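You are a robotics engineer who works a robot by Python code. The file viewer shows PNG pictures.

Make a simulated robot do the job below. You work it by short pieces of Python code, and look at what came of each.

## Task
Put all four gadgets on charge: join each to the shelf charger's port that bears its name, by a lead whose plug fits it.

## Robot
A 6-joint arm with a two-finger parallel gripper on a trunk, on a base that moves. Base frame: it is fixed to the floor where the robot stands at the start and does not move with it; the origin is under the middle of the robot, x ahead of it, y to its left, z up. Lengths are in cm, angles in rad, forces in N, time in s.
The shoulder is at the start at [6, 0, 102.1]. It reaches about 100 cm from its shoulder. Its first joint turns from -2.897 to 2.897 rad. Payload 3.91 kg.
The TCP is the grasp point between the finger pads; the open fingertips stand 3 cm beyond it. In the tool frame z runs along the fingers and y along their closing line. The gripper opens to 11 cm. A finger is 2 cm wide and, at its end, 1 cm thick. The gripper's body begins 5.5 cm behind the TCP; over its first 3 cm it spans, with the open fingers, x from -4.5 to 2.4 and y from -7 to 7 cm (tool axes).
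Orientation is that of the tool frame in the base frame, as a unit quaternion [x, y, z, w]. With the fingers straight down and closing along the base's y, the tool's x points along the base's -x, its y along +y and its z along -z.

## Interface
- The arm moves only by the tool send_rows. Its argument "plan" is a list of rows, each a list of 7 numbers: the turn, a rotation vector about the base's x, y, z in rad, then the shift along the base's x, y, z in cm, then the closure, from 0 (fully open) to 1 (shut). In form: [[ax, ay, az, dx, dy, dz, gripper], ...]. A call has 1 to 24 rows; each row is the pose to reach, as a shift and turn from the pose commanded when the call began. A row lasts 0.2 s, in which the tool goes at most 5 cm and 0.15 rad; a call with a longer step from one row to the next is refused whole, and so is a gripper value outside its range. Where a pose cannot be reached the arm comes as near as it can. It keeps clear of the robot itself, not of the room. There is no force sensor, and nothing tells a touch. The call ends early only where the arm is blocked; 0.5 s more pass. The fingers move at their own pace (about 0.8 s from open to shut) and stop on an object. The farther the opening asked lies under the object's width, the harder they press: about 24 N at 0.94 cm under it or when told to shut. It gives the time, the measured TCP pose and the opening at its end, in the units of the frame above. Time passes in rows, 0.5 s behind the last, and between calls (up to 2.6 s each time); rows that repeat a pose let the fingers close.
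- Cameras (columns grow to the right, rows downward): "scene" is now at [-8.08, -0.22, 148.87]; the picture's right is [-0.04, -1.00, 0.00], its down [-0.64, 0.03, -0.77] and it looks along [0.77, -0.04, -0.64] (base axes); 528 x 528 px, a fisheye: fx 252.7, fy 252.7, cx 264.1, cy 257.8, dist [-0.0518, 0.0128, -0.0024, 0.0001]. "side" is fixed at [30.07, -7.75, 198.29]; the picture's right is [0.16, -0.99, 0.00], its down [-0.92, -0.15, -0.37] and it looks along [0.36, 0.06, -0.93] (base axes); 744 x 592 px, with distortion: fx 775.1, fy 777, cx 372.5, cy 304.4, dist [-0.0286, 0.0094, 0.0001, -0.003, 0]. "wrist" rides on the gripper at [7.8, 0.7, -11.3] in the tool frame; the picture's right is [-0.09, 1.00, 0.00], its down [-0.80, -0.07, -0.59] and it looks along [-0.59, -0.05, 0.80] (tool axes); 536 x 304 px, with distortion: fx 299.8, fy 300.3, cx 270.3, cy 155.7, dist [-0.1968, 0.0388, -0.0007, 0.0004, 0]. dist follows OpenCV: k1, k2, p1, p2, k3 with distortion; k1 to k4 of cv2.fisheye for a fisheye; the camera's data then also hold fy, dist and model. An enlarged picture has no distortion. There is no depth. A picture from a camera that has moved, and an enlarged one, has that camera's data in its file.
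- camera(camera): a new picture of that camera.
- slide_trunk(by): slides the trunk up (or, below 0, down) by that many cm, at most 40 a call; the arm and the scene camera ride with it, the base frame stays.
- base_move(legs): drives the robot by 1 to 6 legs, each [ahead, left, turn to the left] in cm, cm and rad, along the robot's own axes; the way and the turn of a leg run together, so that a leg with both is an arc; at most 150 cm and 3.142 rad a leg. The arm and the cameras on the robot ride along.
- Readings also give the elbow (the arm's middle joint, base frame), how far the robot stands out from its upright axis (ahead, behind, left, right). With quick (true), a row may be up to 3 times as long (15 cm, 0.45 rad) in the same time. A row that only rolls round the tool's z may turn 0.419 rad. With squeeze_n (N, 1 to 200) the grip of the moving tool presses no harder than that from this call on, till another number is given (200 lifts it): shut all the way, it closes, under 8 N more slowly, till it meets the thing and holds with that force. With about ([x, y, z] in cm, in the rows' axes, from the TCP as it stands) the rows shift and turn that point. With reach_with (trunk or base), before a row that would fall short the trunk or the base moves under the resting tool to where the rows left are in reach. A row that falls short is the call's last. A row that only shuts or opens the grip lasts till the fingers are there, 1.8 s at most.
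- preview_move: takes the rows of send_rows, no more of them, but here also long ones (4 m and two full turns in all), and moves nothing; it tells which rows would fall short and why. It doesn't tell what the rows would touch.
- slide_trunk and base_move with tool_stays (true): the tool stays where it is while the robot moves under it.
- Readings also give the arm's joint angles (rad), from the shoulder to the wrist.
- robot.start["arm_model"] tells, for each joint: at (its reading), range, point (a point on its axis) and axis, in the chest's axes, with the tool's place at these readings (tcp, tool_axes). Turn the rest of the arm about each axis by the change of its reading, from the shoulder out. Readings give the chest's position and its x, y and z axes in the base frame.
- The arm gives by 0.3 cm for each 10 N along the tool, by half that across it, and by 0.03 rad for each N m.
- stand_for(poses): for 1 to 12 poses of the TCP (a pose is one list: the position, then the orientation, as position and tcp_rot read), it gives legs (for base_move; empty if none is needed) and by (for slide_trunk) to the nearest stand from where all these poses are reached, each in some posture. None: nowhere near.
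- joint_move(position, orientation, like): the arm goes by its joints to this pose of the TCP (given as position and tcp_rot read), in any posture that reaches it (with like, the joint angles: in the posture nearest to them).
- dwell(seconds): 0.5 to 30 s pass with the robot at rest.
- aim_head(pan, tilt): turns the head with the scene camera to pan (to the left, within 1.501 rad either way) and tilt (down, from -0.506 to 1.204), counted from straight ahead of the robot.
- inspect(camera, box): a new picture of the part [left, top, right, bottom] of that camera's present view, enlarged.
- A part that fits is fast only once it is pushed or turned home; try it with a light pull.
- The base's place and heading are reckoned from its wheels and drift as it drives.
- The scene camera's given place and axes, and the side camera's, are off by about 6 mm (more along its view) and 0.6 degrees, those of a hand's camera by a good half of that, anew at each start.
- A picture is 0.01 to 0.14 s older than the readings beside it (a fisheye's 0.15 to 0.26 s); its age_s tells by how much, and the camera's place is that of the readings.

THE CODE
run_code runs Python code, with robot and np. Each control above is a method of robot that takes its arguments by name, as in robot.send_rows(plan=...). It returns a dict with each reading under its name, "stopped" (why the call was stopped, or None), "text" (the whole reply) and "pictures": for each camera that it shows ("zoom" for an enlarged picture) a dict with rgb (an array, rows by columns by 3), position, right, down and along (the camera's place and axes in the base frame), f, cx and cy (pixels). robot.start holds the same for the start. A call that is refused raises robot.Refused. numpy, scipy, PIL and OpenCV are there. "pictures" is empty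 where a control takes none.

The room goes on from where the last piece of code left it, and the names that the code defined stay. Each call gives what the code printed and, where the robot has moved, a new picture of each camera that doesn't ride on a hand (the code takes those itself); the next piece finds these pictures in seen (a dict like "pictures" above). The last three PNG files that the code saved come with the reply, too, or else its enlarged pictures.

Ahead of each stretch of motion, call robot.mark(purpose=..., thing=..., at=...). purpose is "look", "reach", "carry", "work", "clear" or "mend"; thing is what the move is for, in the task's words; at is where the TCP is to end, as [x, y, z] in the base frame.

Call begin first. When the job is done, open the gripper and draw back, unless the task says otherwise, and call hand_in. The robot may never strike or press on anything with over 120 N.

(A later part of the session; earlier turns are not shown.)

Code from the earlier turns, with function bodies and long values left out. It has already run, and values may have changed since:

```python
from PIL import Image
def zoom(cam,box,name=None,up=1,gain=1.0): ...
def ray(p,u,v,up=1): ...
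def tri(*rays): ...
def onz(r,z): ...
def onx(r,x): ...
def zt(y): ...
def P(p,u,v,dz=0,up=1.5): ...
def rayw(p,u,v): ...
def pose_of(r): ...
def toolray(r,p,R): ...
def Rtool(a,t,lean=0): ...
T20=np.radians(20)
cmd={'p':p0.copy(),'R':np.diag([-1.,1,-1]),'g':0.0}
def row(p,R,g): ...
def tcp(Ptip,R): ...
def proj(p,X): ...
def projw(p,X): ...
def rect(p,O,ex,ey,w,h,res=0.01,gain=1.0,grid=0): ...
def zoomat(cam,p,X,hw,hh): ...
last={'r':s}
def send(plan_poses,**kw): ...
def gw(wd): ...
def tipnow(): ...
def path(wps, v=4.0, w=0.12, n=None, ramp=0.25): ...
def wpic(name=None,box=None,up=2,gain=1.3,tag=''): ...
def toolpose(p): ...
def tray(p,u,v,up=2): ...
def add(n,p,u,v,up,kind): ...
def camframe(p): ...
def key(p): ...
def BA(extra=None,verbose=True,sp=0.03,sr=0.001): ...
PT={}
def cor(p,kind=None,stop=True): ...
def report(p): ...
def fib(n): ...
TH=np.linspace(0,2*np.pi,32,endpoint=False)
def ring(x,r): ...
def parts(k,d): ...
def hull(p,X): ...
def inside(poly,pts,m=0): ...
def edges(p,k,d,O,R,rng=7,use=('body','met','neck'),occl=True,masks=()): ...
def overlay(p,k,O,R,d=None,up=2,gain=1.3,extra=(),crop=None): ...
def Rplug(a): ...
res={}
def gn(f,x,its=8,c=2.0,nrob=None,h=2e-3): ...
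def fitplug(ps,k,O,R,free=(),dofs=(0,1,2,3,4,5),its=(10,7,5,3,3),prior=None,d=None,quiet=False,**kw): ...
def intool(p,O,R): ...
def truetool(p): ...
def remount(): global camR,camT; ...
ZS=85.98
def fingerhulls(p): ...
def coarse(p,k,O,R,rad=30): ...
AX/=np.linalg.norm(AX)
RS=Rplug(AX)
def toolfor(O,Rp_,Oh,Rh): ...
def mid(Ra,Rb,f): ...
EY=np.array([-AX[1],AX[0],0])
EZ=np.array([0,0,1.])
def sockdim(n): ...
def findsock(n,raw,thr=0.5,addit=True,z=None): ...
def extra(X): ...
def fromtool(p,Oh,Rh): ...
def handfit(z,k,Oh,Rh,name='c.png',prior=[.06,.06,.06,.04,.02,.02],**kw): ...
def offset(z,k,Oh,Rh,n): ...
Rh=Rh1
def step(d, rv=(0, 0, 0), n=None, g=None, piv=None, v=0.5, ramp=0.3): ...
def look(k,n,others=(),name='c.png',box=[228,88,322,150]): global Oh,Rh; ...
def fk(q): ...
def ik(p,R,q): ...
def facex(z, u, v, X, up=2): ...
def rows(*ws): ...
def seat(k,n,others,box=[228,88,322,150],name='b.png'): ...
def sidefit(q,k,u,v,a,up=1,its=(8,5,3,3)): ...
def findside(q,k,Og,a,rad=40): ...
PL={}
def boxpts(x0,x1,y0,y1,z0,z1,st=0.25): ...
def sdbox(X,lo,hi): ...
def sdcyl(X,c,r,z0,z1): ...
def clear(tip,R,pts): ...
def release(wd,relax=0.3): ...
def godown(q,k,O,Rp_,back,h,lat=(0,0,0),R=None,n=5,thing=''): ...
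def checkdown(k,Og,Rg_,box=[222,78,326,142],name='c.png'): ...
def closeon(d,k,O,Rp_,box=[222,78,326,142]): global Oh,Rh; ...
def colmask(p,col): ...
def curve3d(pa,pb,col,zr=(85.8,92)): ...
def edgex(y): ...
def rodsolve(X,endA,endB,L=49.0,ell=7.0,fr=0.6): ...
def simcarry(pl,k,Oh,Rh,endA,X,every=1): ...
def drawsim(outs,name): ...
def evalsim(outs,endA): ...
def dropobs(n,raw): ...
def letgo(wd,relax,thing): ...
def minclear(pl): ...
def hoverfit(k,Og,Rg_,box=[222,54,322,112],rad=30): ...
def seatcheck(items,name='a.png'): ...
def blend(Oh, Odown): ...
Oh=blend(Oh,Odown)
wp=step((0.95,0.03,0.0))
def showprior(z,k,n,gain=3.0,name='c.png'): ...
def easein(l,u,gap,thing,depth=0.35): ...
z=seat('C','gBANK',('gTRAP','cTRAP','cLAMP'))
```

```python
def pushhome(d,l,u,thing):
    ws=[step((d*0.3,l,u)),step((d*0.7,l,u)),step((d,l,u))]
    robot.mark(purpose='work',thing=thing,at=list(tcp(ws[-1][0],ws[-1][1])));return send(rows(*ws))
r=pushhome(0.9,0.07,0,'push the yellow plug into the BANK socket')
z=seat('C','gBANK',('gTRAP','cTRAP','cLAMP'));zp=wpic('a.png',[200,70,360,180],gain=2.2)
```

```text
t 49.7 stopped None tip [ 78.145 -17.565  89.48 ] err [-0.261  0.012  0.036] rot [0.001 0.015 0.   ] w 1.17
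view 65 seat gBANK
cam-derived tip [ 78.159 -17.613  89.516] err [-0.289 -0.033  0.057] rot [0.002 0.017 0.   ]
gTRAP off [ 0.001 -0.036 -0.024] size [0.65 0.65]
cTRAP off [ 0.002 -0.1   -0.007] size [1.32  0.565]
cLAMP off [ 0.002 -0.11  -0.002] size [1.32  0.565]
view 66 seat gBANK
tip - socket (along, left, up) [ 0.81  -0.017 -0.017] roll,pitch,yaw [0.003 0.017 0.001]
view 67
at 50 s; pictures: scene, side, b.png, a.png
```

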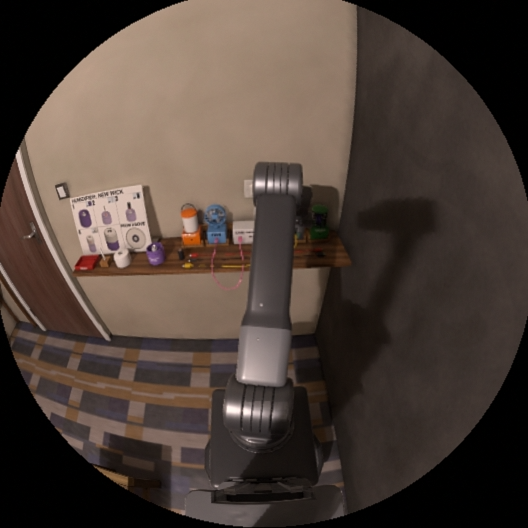

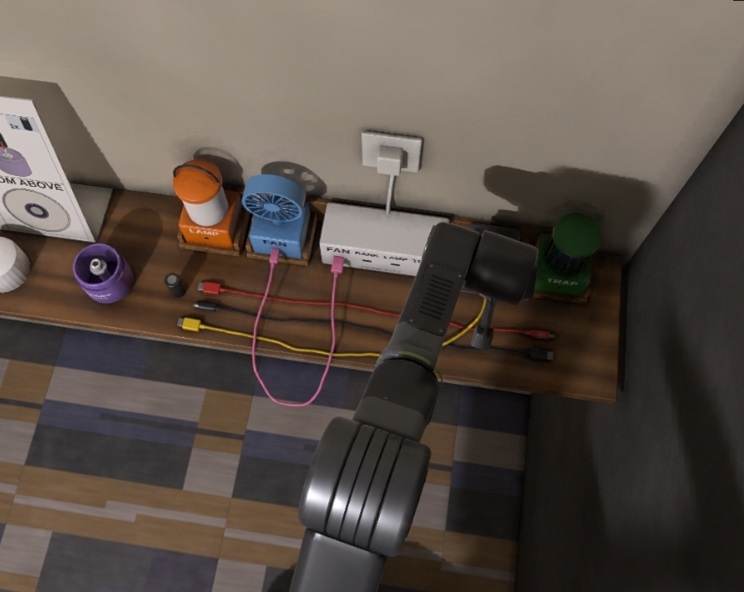

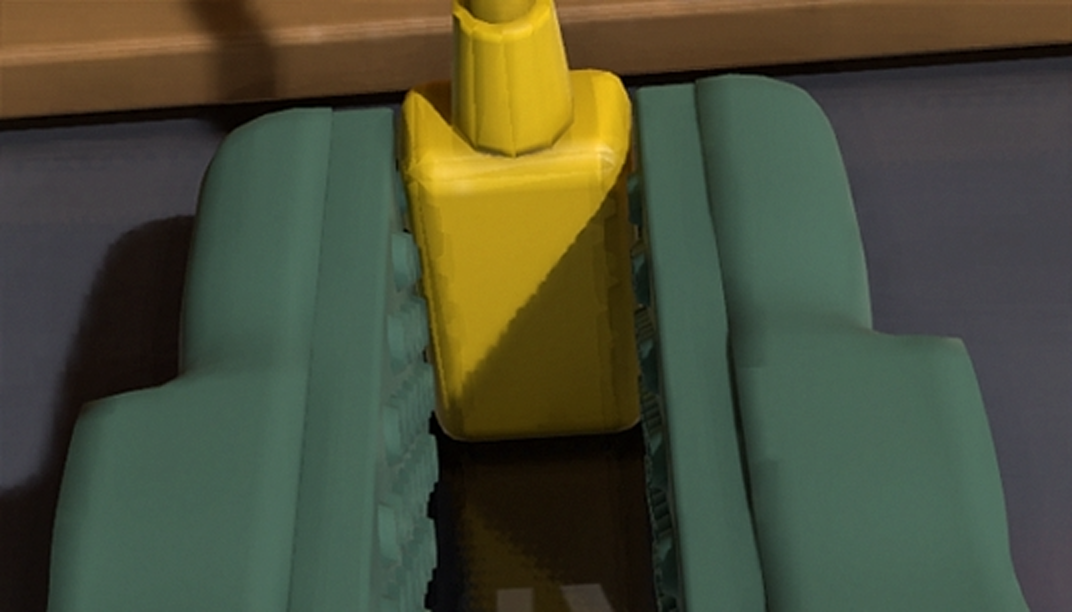

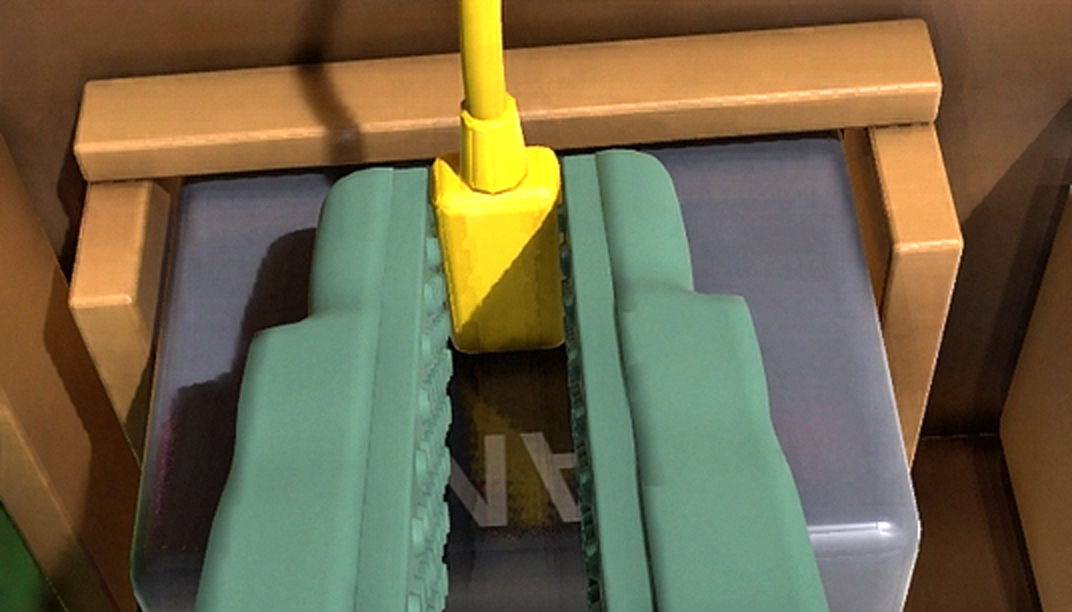

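```python
def pull(d,thing,press=0):
    ws=([step((press,0,0))] if press else [])+[step((-d*0.55,0,0)),step((-d,0,0))]
    robot.mark(purpose='work',thing=thing,at=list(tcp(ws[-1][0],ws[-1][1])));return send(rows(*ws))
r=pull(0.75,'try the yellow plug in the BANK socket with a light pull')
z=seat('C','gBANK',('gTRAP','cTRAP','cLAMP'))
zL=zoom('side',[160,265,260,350],'a.png',1.5,1.6);qL=cor(zL)
PL['yelL']=findside(qL,'A',(65.3,27.2),(-0.015,1,0),40);PL['redL']=findside(qL,'A',res['red'][0],(-0.015,1,0),25);PL['blkL']=findside(qL,'B',res['blk'][0],(-0.015,1,0),25)
```

```text
t 50.6 stopped None tip [ 77.987 -17.518  89.418] err [ 0.279  0.064 -0.044] rot [ 0.003 -0.003  0.001] w 1.17
view 68 seat gBANK
cam-derived tip [ 78.039 -17.52   89.451] err [ 0.341  0.072 -0.008] rot [-0.    -0.004  0.001]
gTRAP off [-0.001  0.078 -0.015] size [0.648 0.648]
cTRAP off [ 0.    -0.025 -0.043] size [1.32  0.565]
cLAMP off [ 0.    -0.03  -0.047] size [1.32  0.565]
view 69 seat gBANK
tip - socket (along, left, up) [ 0.666  0.016 -0.009] roll,pitch,yaw [-0.    -0.004  0.   ]
A O [65.343 27.464 86.43 ] axis [0.019 1.    0.   ] roll 0.0 n 208 med 0.14 {}
A O [71.641 25.841 86.43 ] axis [-0.019  1.     0.   ] roll 0.0 n 202 med 0.19 {}
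B O [68.46  25.798 86.53 ] axis [-0.017  1.     0.   ] roll 0.0 n 168 med 0.21 {}
at 51 s; pictures: scene, side, b.png, a.png
```

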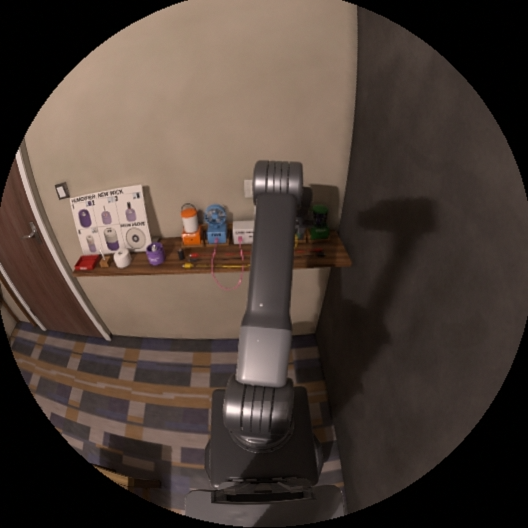

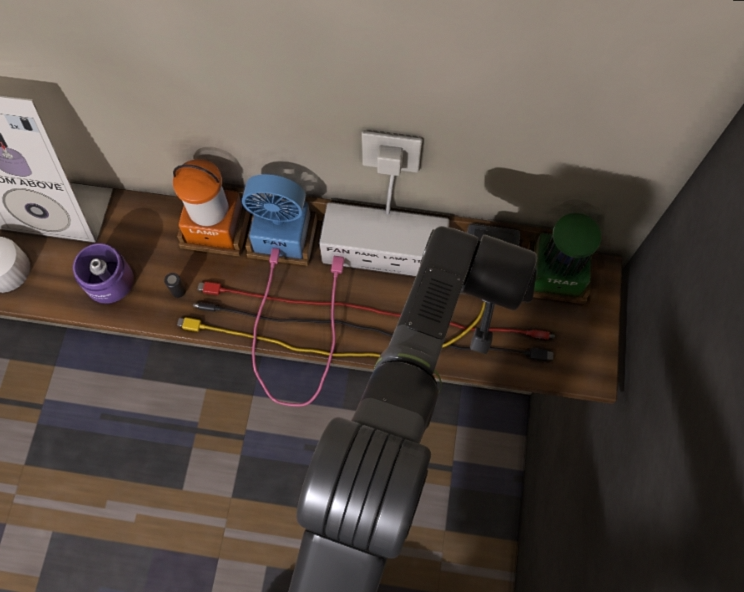

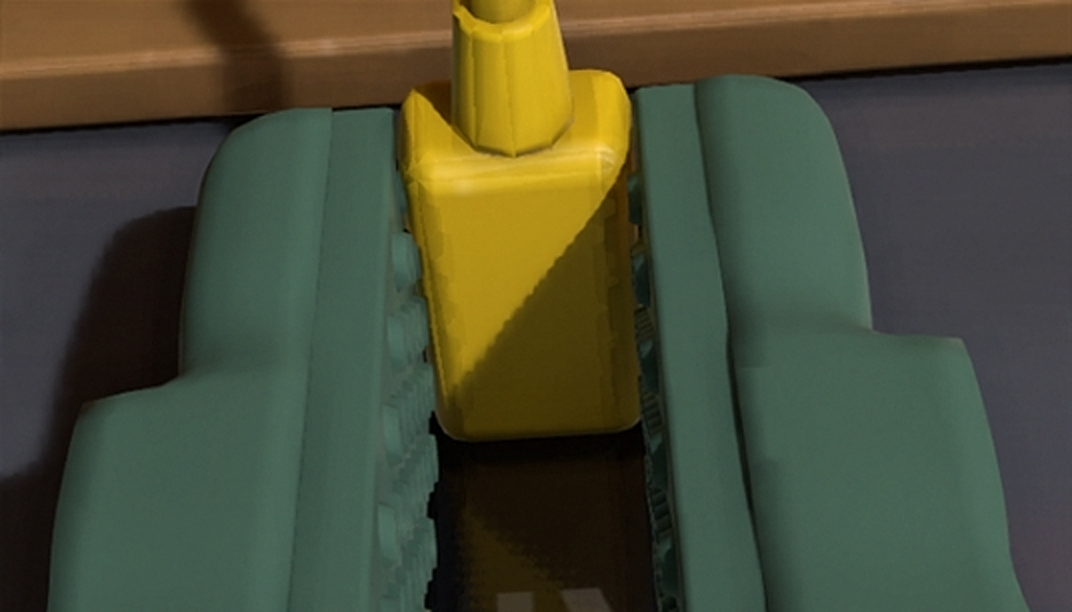

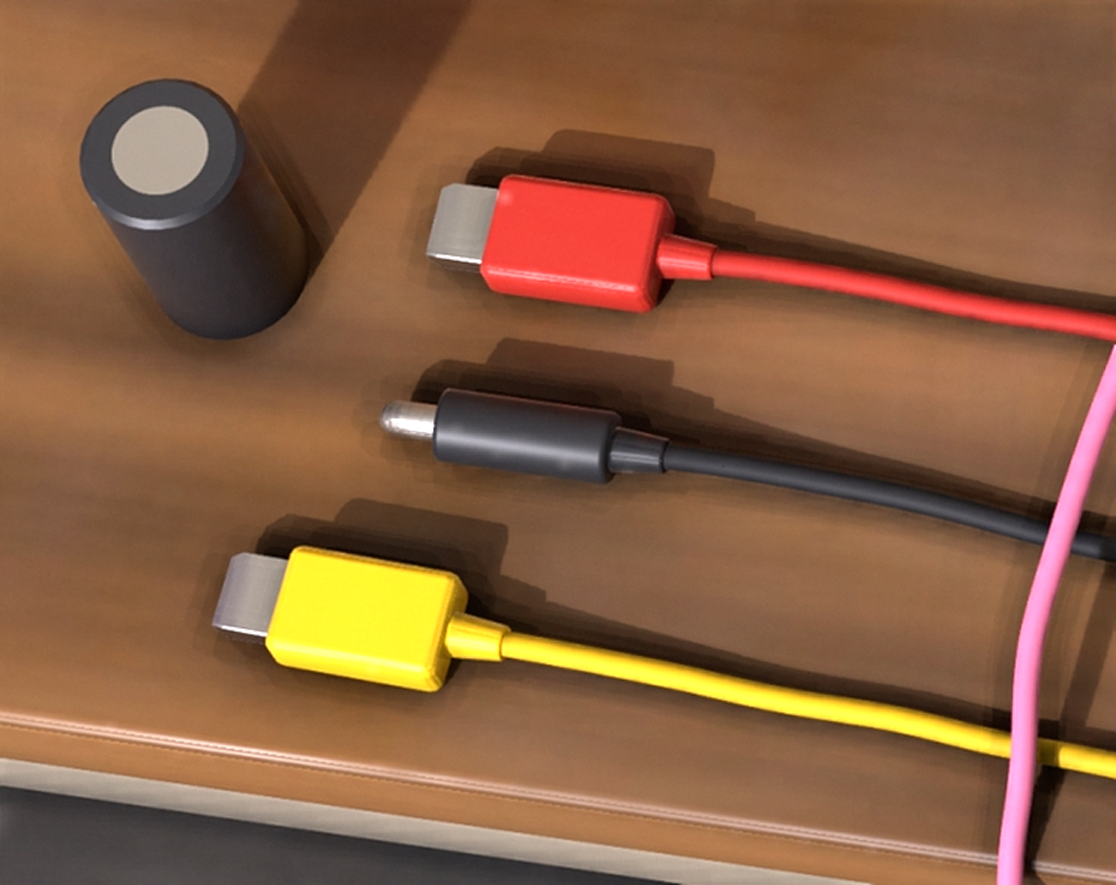

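```python
letgo(2.4,0.25,'small plug of the yellow lead')
O,Rp_=PL['yelL'];Rg=Rtool(Rp_[:,0],T20);G=O-Rp_[:,0]*1.4;G[2]=ZS+0.4;H=G-3.3*Rg[:,2]
R1=cmd['R'];t0=tipnow()
robot.mark(purpose='reach',thing='large plug of the yellow lead',at=list(tcp(G,Rg)))
pl=path([(t0-2.8*R1[:,2],R1,gw(2.4)),((72,-8,95),mid(R1,Rg,0.2),gw(2.4)),((66,20,93),mid(R1,Rg,0.92),gw(2.4)),(H,Rg,gw(2.4))],v=4.2,w=0.13,ramp=0.2)
print(len(pl),minclear(pl));r=send(pl)
q,O,Rp_=hoverfit('A',O,Rp_,box=[220,52,326,116])
seatcheck([('gBANK','C')],'b.png')
```

```text
t 51.5 stopped None tip [ 78.051 -17.463  89.566] err [0.099 0.12  0.106] rot [ 0.001 -0.001  0.003] w 2.43
17 9
t 55.8 stopped None tip [65.451 25.086 89.567] err [0.155 0.16  0.09 ] rot [-0.004 -0.001  0.003] w 2.43
view 70 hover
cam-derived tip [65.441 24.965 89.508] err [0.147 0.03  0.027] rot [-0.003 -0.002  0.002]
A O [65.319 27.465 86.425] axis [0.021 1.    0.   ] roll 0.0 n 284 med 0.18 {}
view 71 hover raw
gBANK body front - socket plane [-0.14   0.014  0.   ] yaw -0.007
at 56 s; pictures: scene, side, c.png, a.png, b.png
```

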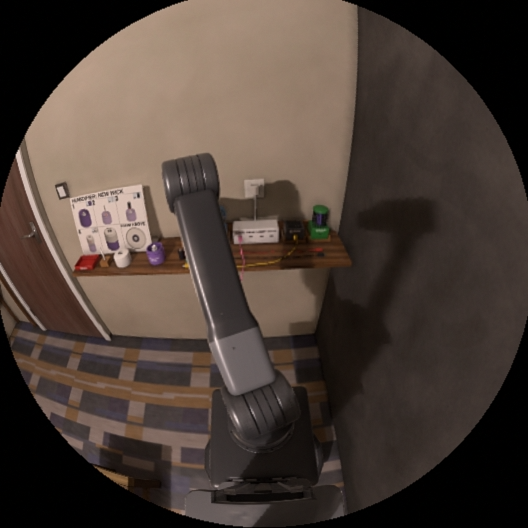

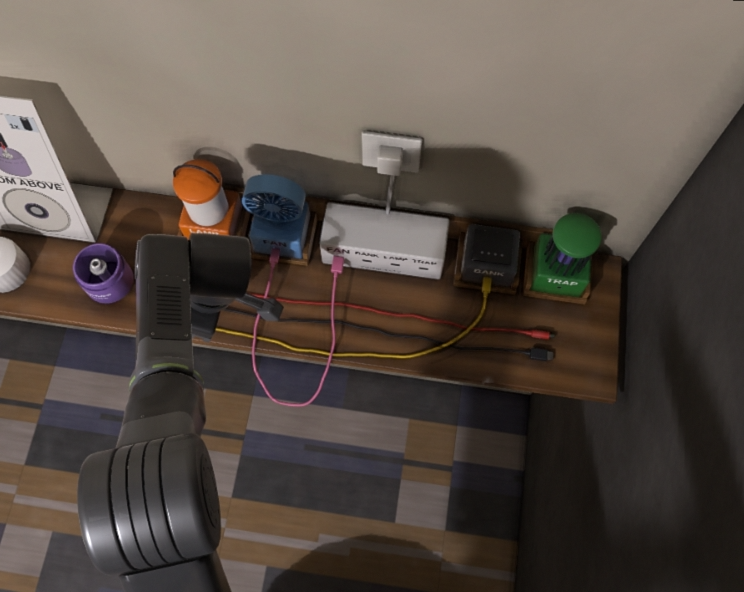

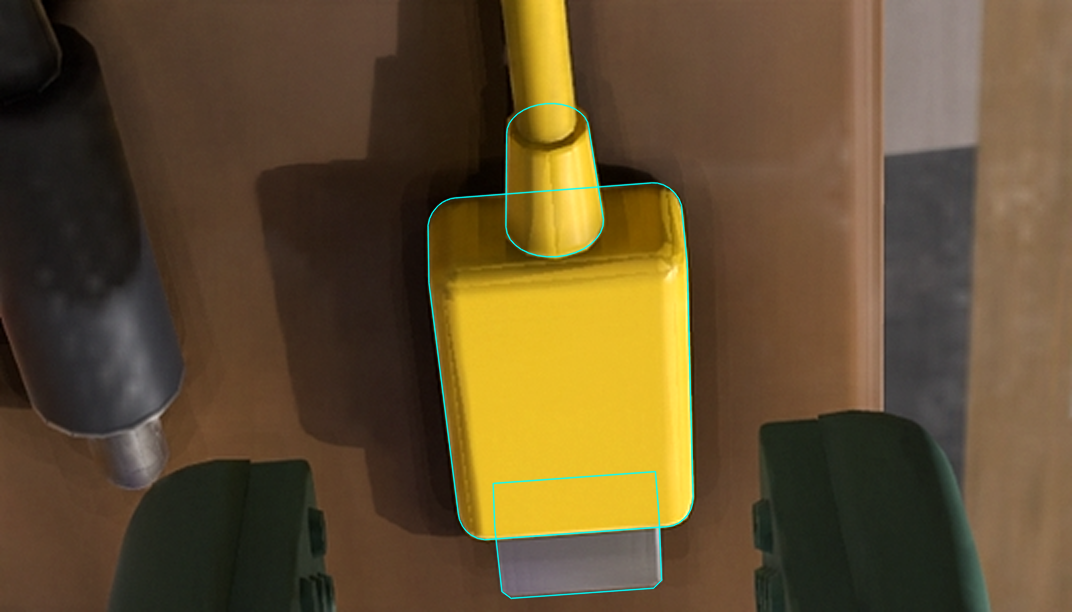

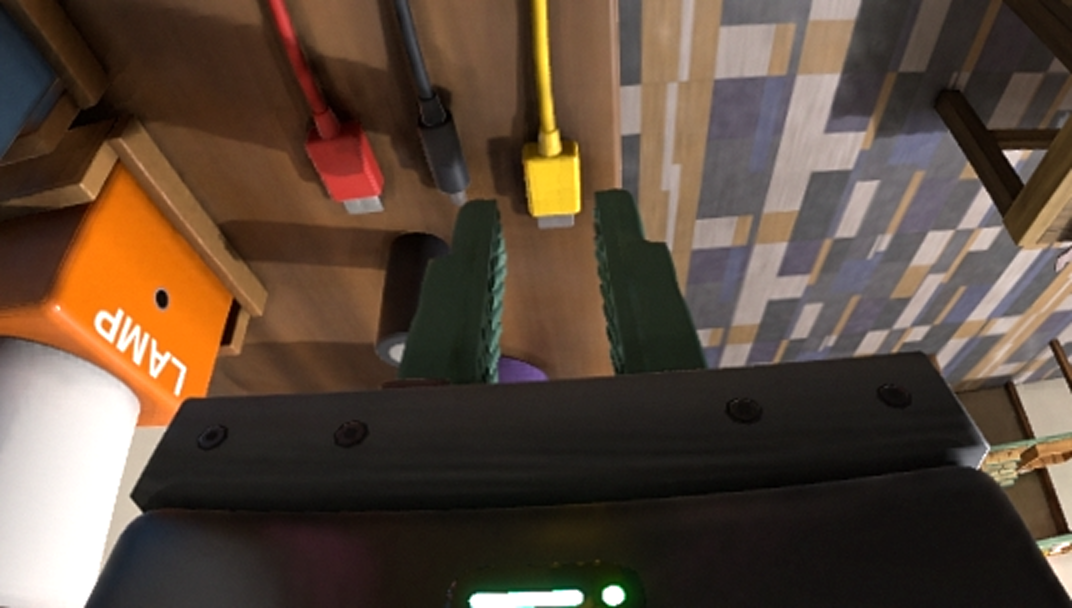

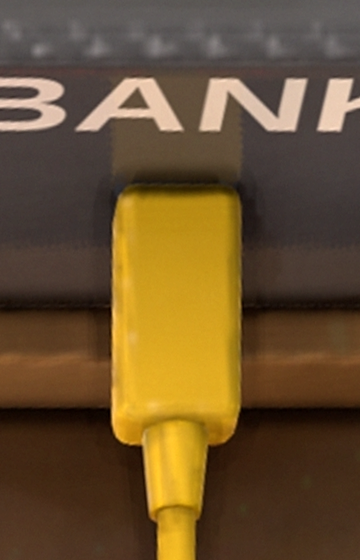

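```python
r=godown(q,'A',O,Rp_,1.42,0.32,thing='large plug of the yellow lead')
zd,Od,Rd=checkdown('A',O,Rp_)
zz=zoom('scene',[200,225,290,300],'a.png',2,1.3);zy=zoom('side',[235,235,455,415],'b.png',1.5,1.3)
```

```text
want [65.289 26.045 86.295] move [-0.153  1.08  -3.213] {}
t 57.1 stopped None tip [65.161 26.036 86.427] err [0.017 0.03  0.163] rot [-0.004 -0.001  0.003] w 2.42
view 72 down
cam-derived tip [65.354 26.023 86.325] err [0.212 0.007 0.057] rot [-0.003 -0.003  0.003]
A O [65.349 27.566 86.386] axis [0.021 1.    0.   ] roll 0.0 n 278 med 0.23 {}
P in plug frame [-1.543 -0.037 -0.061] corner heights [0.06, 0.06, 0.06, 0.05] in tool [-1.472  0.03   3.465] yaw -0.004
at 57 s; pictures: scene, side, c.png, a.png, b.png
```

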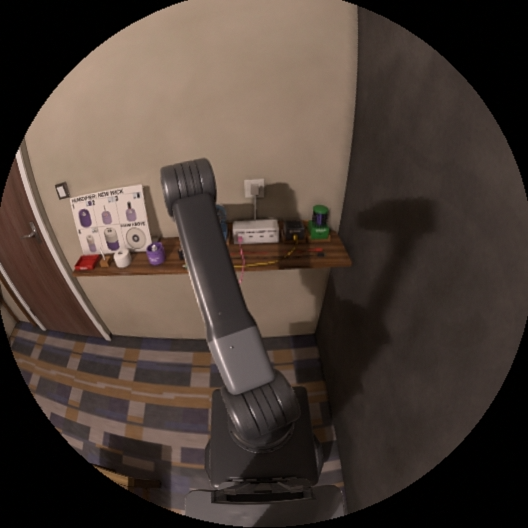

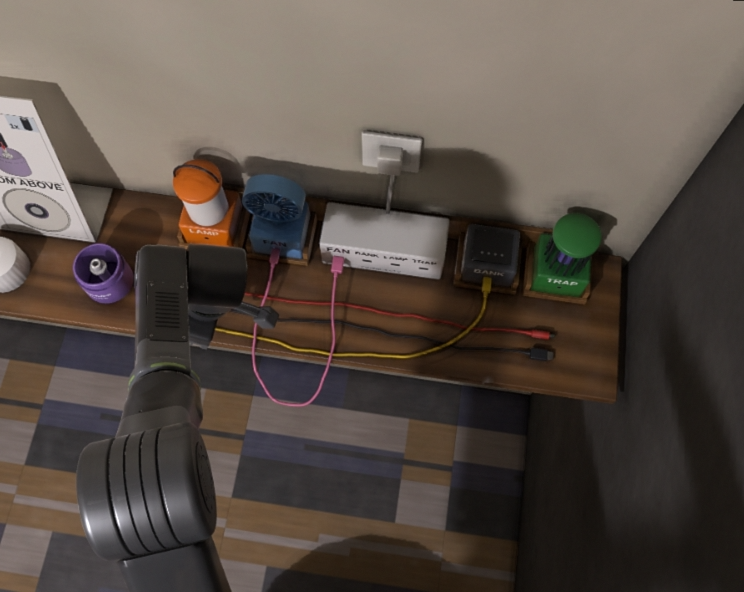

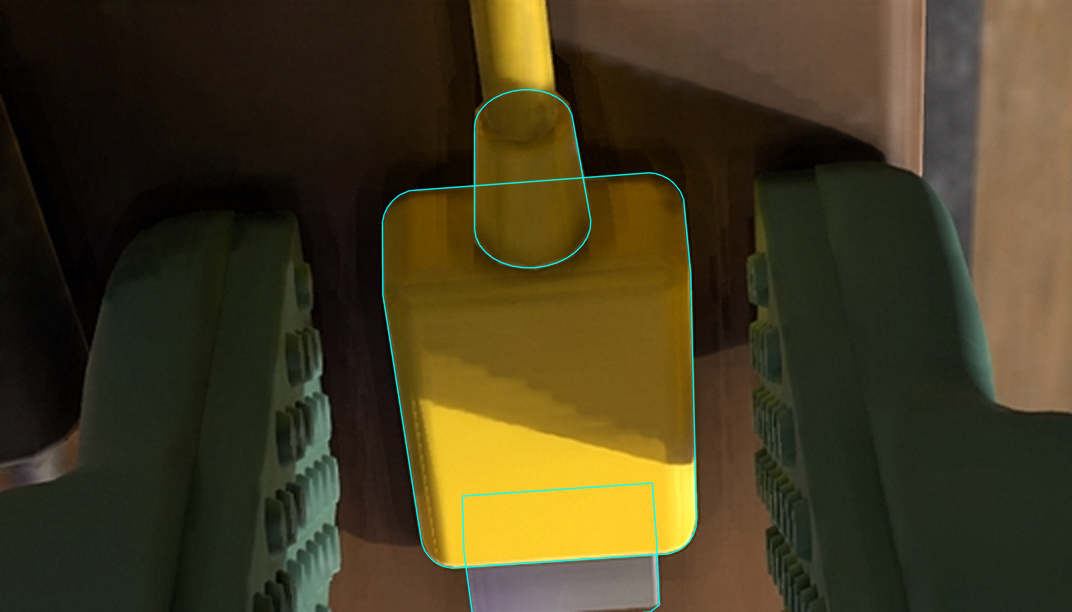

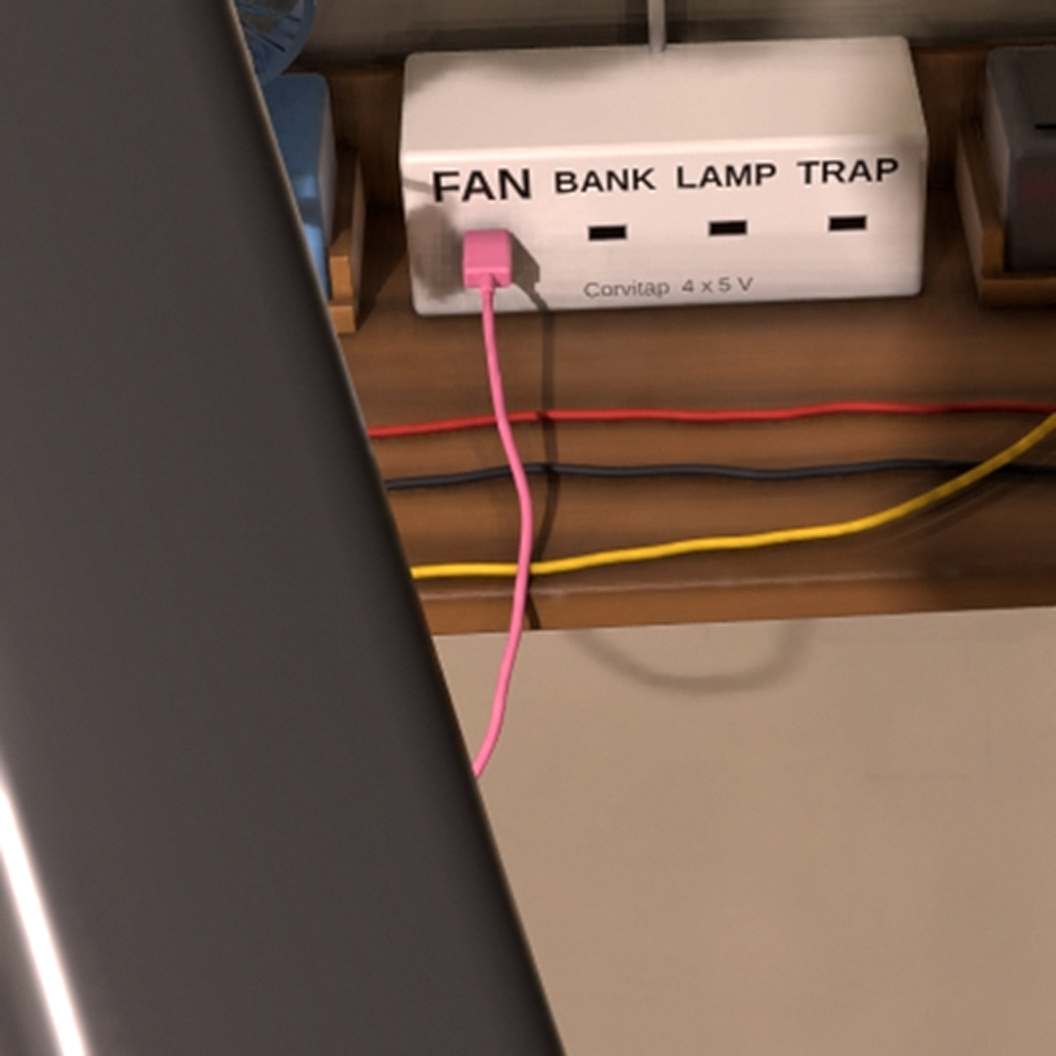

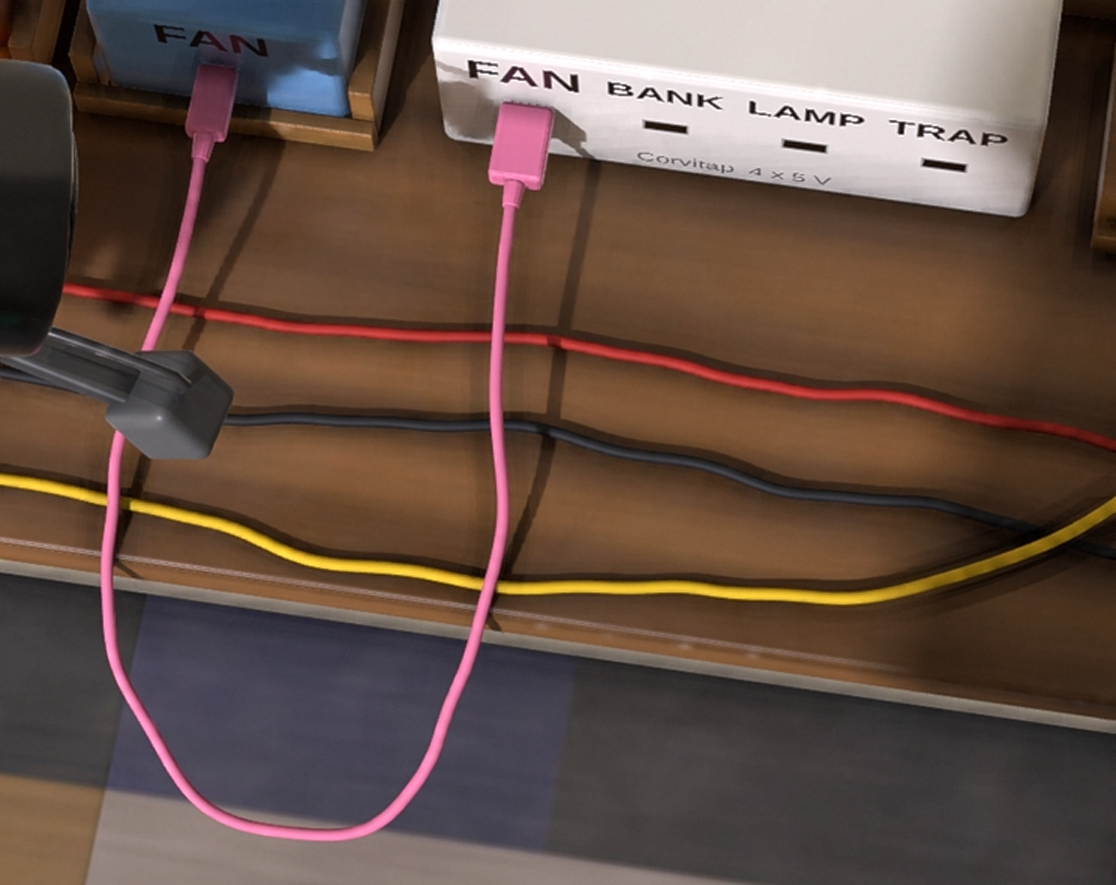

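```python
Odown=intool(cor(zd),Od,Rd)[0]
zg=closeon((0,0,0),'A',Od,Rd,box=[220,80,328,146])
Oh=blend(Oh,Odown);print(Oh)
assert 1.5<last['r']['width']<1.75
tp,Rt=toolfor(PT['cBANK']-AX*(0.85+1.2),RS,Oh,Rh);R1=cmd['R'];t0=tipnow()
wps=[(t0+[-0.8,-0.4,2.5],R1,1),((55,21,91.5),R1,1),((45.5,13.5,93),mid(R1,Rt,0.1),1),((52,3.5,94),mid(R1,Rt,0.6),1),((64,1.2,93.5),Rt,1),((72.5,1.1,90.2),Rt,1),(tp,Rt,1)]
pl=path(wps,v=4.0,w=0.135,ramp=0.15)
nk0=PT['gBANK']-AX*3.15
print(len(pl),minclear(pl),[round(float(np.linalg.norm(a+b@(Oh-Rh[:,0]*3.35)-nk0)),1) for a,b,c in pl])
print(robot.preview_move(plan=[row(*q) for q in pl[:24]])['text'])
```

```text
t 57.8 stopped None tip [65.151 26.066 86.427] err [0.007 0.06  0.163] rot [-0.004 -0.001  0.003] w 1.6
view 73 grip
cam-derived tip [65.344 26.044 86.315] err [0.202 0.029 0.047] rot [-0.004 -0.002  0.003]
A O [65.349 27.623 86.335] axis [ 0.005  1.    -0.022] roll 0.029 n 269 med 0.52 {}
in hand [-1.492  0.021  3.515] P in plug frame [-1.578 -0.005 -0.056]
[[-0.933 -0.001 -0.359]
 [ 0.011  0.999 -0.031]
 [ 0.359 -0.033 -0.933]]
[-1.471  0.022  3.481]
24 9 [43.3, 43.1, 42.8, 42.6, 42.5, 42.6, 43.0, 43.1, 42.0, 40.4, 38.7, 36.8, 35.0, 33.3, 31.7, 29.9, 27.8, 25.7, 23.8, 21.8, 20.1, 19.2, 18.9, 18.8]
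every row is in reach
at 58 s; pictures: scene, side, c.png
```

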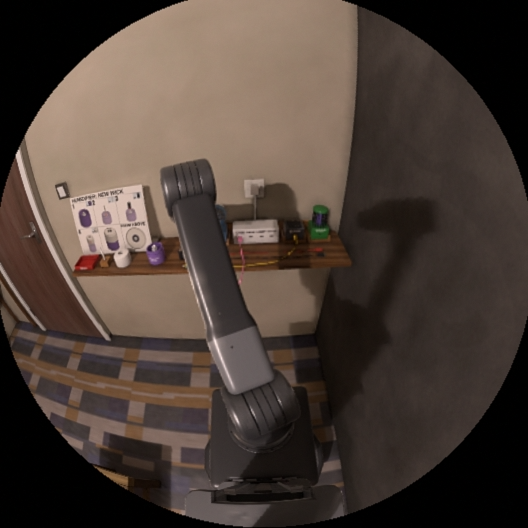

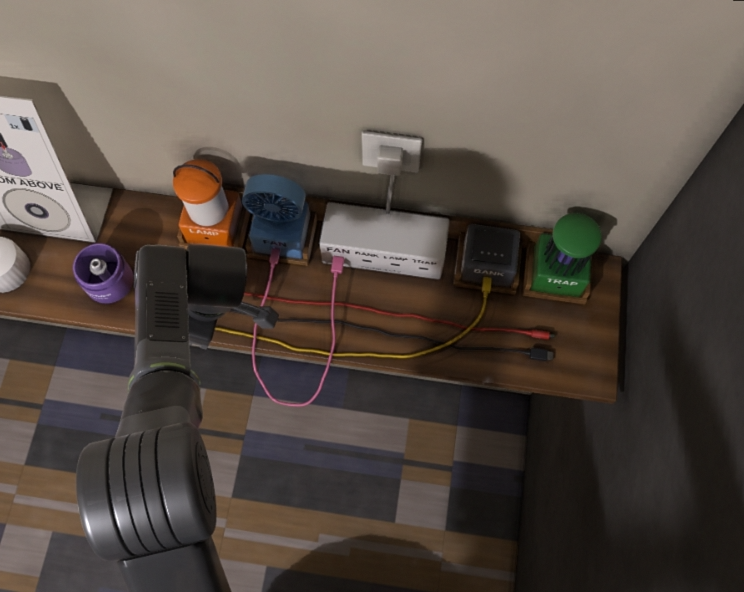

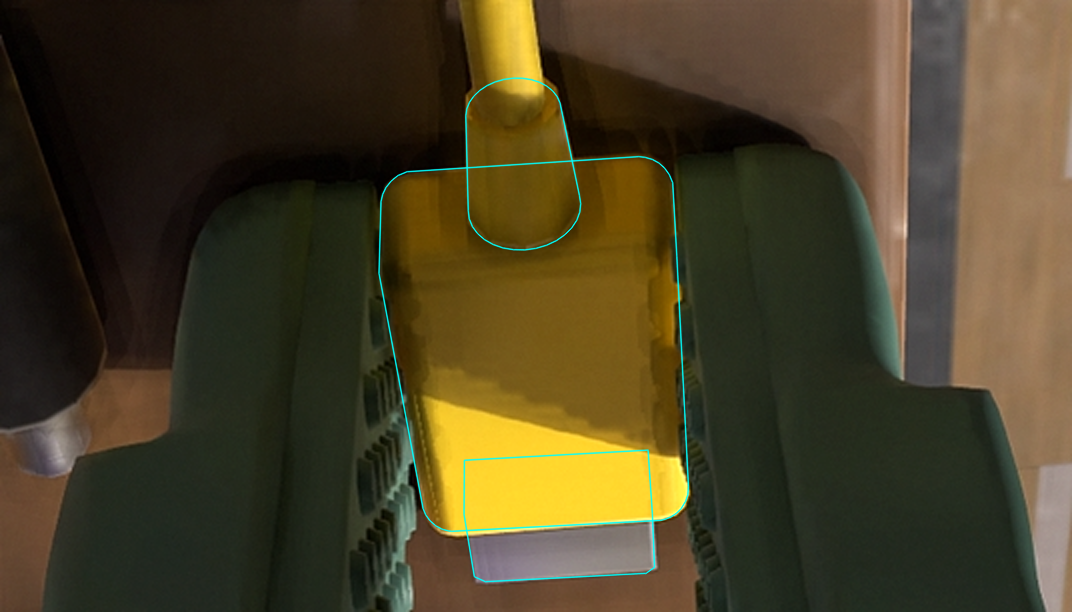

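```python
def squarehand(zd,Od,Rd):
    o,R=intool(cor(zd),Od,Rd);a=R[:,0].copy();a[1]=0;a/=np.linalg.norm(a);y=R[:,1]-a*(a@R[:,1]);y/=np.linalg.norm(y)
    return np.array([o[0],0.01,o[2]]),np.c_[a,y,np.cross(a,y)]
Oh,Rh=squarehand(zd,Od,Rd);print(Oh,Rh)
tp,Rt=toolfor(PT['cBANK']-AX*(0.85+1.2),RS,Oh,Rh)
wps=[(t0+[-0.8,-0.4,2.5],R1,1),((55,21,91.5),R1,1),((45.5,13.5,93),mid(R1,Rt,0.1),1),((52,3.5,94),mid(R1,Rt,0.6),1),((64,1.2,93.5),Rt,1),((72.5,1.1,90.2),Rt,1),(tp,Rt,1)]
pl=path(wps,v=4.0,w=0.135,ramp=0.15)
robot.mark(purpose='carry',thing='large plug of the yellow lead to the charger port BANK',at=list(tcp(tp,Rt)))
r=send(pl)
z,a,b,e,rv=look('A','cBANK',('gBANK','cTRAP','cBANK')[1:],box=[222,84,326,166])
wpic('a.png',tag='pre cBANK');
```

```text
[-1.472  0.01   3.465] [[-0.941 -0.001 -0.339]
 [ 0.     1.    -0.003]
 [ 0.339 -0.003 -0.941]]
t 63.5 stopped None tip [75.446  1.092 89.648] err [ 0.091 -0.029  0.187] rot [0.003 0.    0.004] w 1.6
view 74 look cBANK
cam-derived tip [75.351  1.106 89.655] err [-0.005 -0.002  0.195] rot [0.003 0.002 0.006]
cTRAP off [ 0.001 -0.075 -0.1  ] size [1.33 0.57]
cBANK off [ 0.    -0.002 -0.095] size [1.335 0.57 ]
stop corr [ 0.092  0.001  0.009 -0.    -0.001  0.   ]
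view 75 plug cBANK
A O [76.962  1.166 89.736] axis [ 0.999  0.032 -0.027] roll -0.018 n 169 med 0.19 {}
in hand [-1.444  0.02   3.452] turn [-0.021  0.026  0.01 ] tip moved [-0.031  0.019 -0.019]
tip - socket (along, left, up) [-1.101  0.016  0.211] roll,pitch,yaw [0.003 0.001 0.006]
tip - socket (along, left, up) [-1.132  0.034  0.192] roll,pitch,yaw [-0.018  0.027  0.016]
view 76 pre cBANK
at 64 s; pictures: scene, side, c.png, b.png, a.png
```

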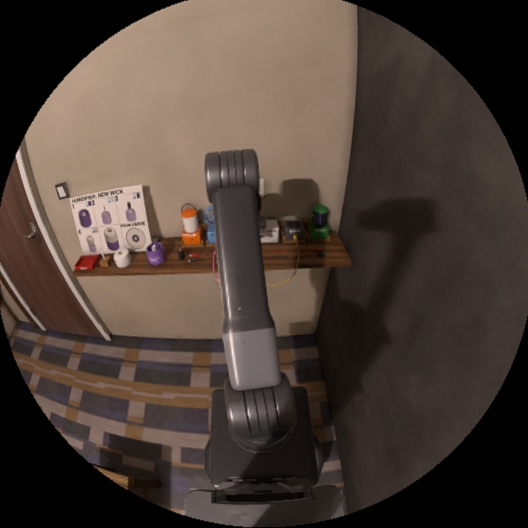

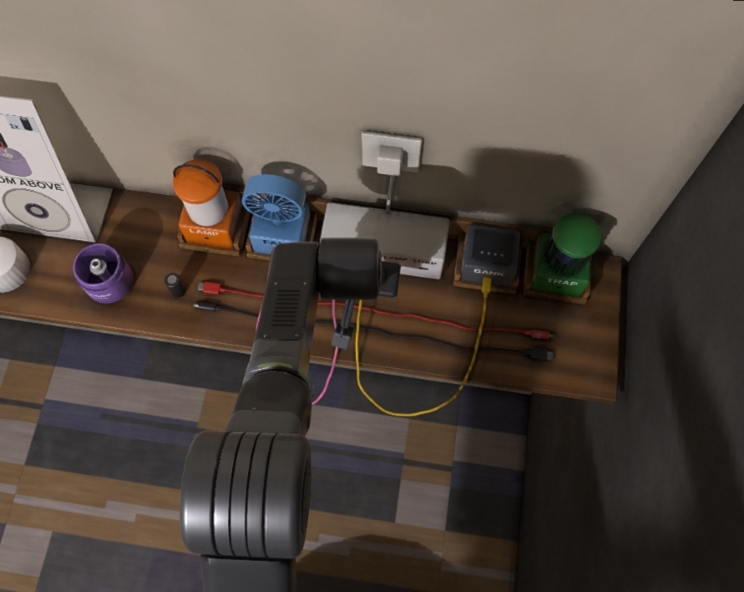

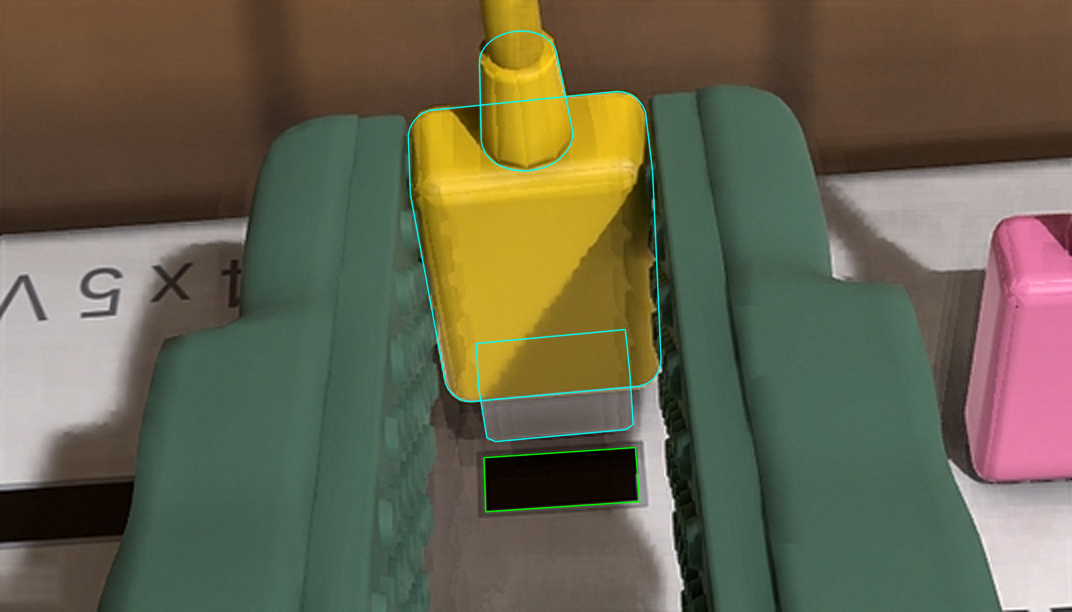

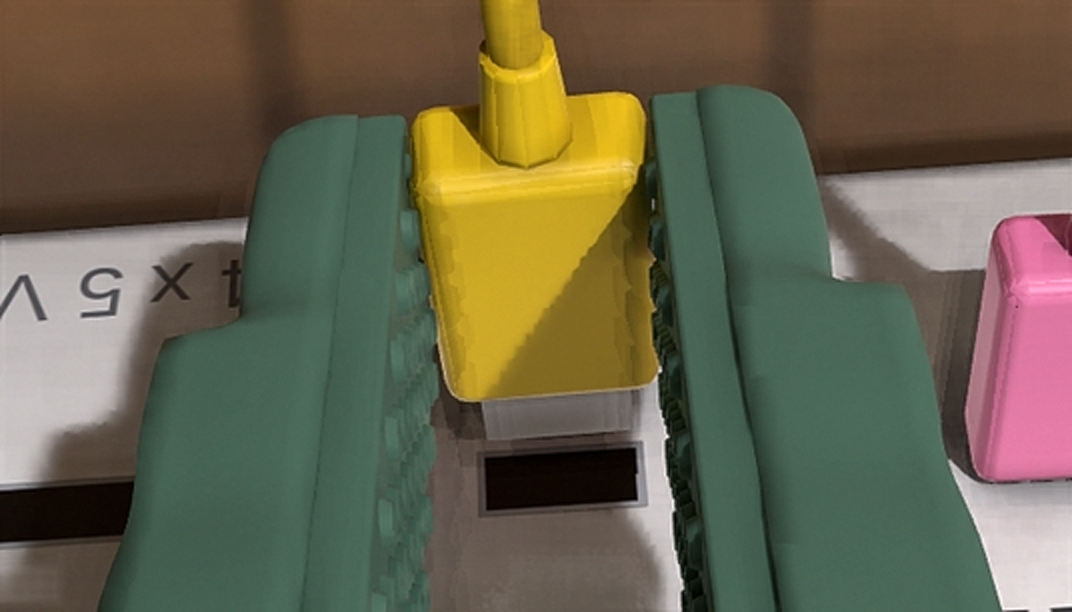

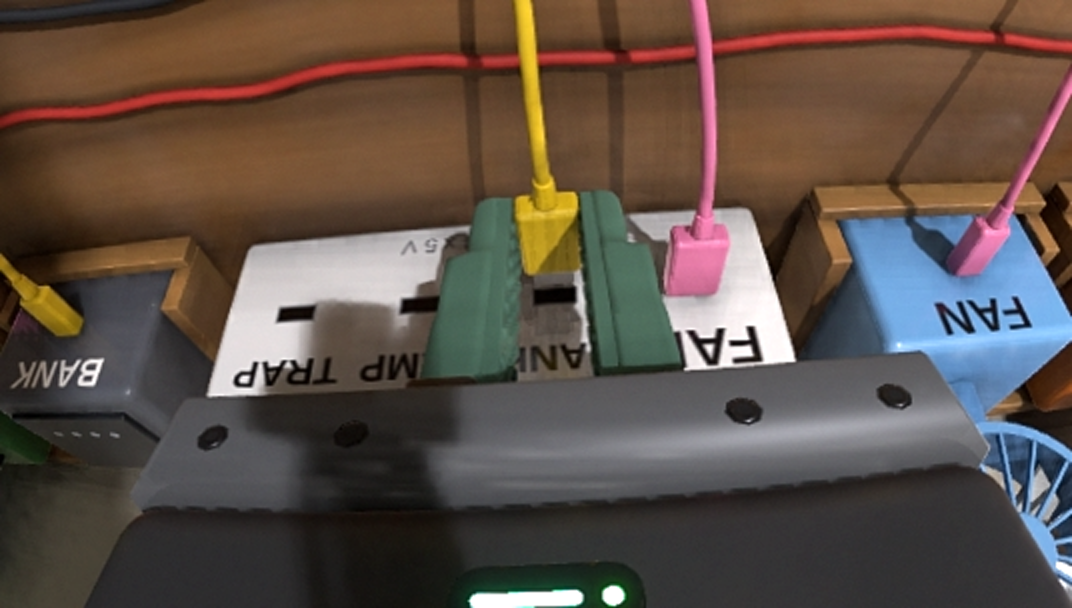

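```python
wp=step((0.85,-0.04,-0.2))
robot.mark(purpose='carry',thing='large plug of the yellow lead to the charger port BANK',at=list(tcp(wp[0],wp[1])))
r=send(path([wp],n=3,ramp=0.3))
z=seat('A','cBANK',('cTRAP',),box=[228,100,322,160]);showprior(z,'A','cBANK')
```

```text
t 64.4 stopped None tip [76.261  1.093 89.236] err [ 0.061 -0.003 -0.023] rot [0.003 0.002 0.006] w 1.6
view 77 seat cBANK
cam-derived tip [76.367  1.057 89.29 ] err [ 0.161 -0.025  0.03 ] rot [0.003 0.003 0.005]
cTRAP off [ 0.002 -0.092  0.047] size [1.325 0.565]
view 78 seat cBANK
tip - socket (along, left, up) [-0.182  0.028 -0.221] roll,pitch,yaw [0.004 0.003 0.005]
at 64 s; pictures: scene, side, b.png, c.png
```

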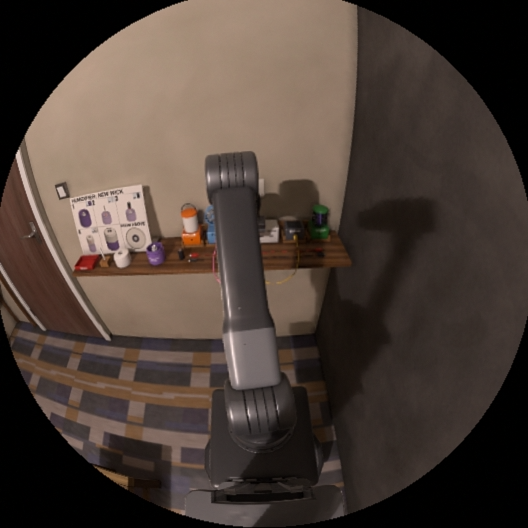

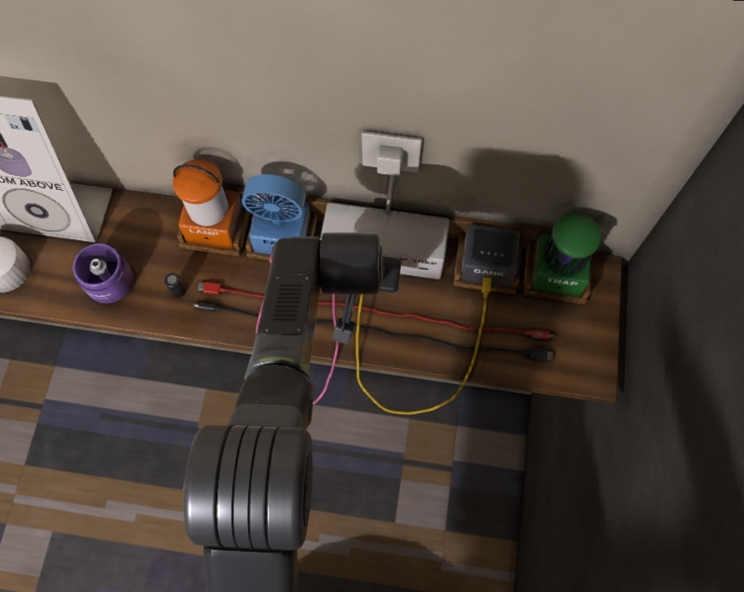

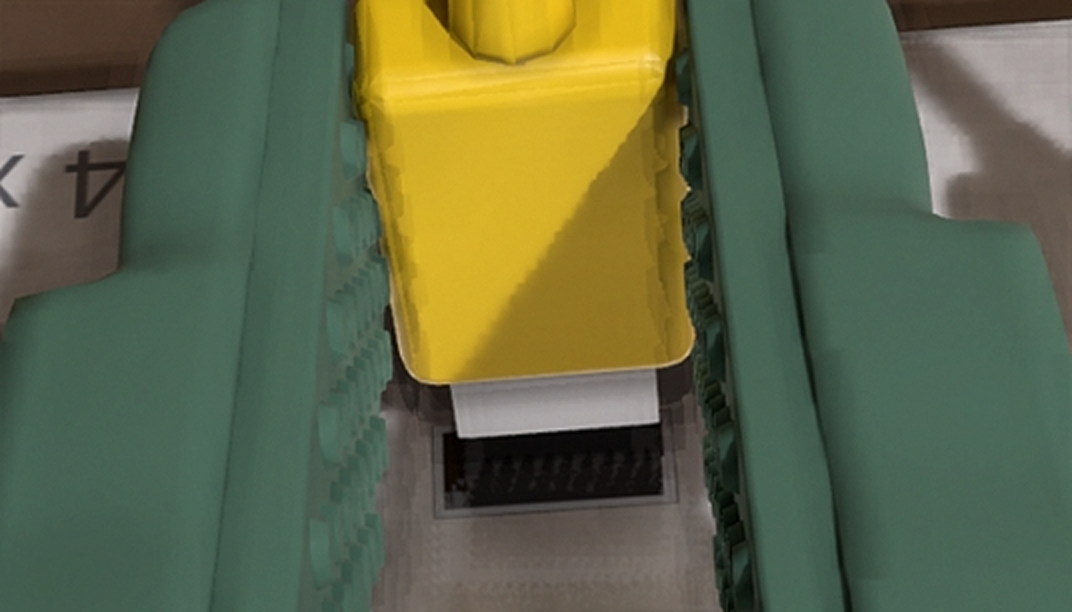

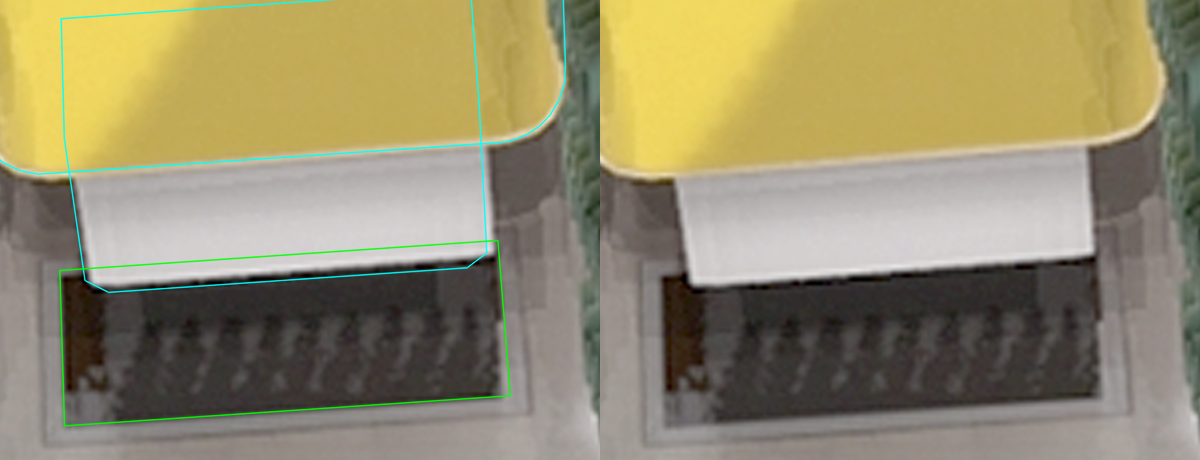

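```python
r=send(rows(step((0.05,-0.05,0.21))))
z=seat('A','cBANK',('cTRAP',),box=[228,100,322,160]);showprior(z,'A','cBANK')
```

```text
t 65.1 stopped None tip [76.451  1.042 89.436] err [ 0.2    0.006 -0.033] rot [ 0.003  0.002 -0.004] w 1.6
view 79 seat cBANK
cam-derived tip [76.479  1.026 89.338] err [ 0.222 -0.007 -0.132] rot [ 0.003  0.001 -0.004]
cTRAP off [-0.     0.025 -0.078] size [1.32  0.565]
view 80 seat cBANK
tip - socket (along, left, up) [-0.052 -0.143 -0.071] roll,pitch,yaw [ 0.002  0.001 -0.005]
at 65 s; pictures: scene, side, b.png, c.png
```

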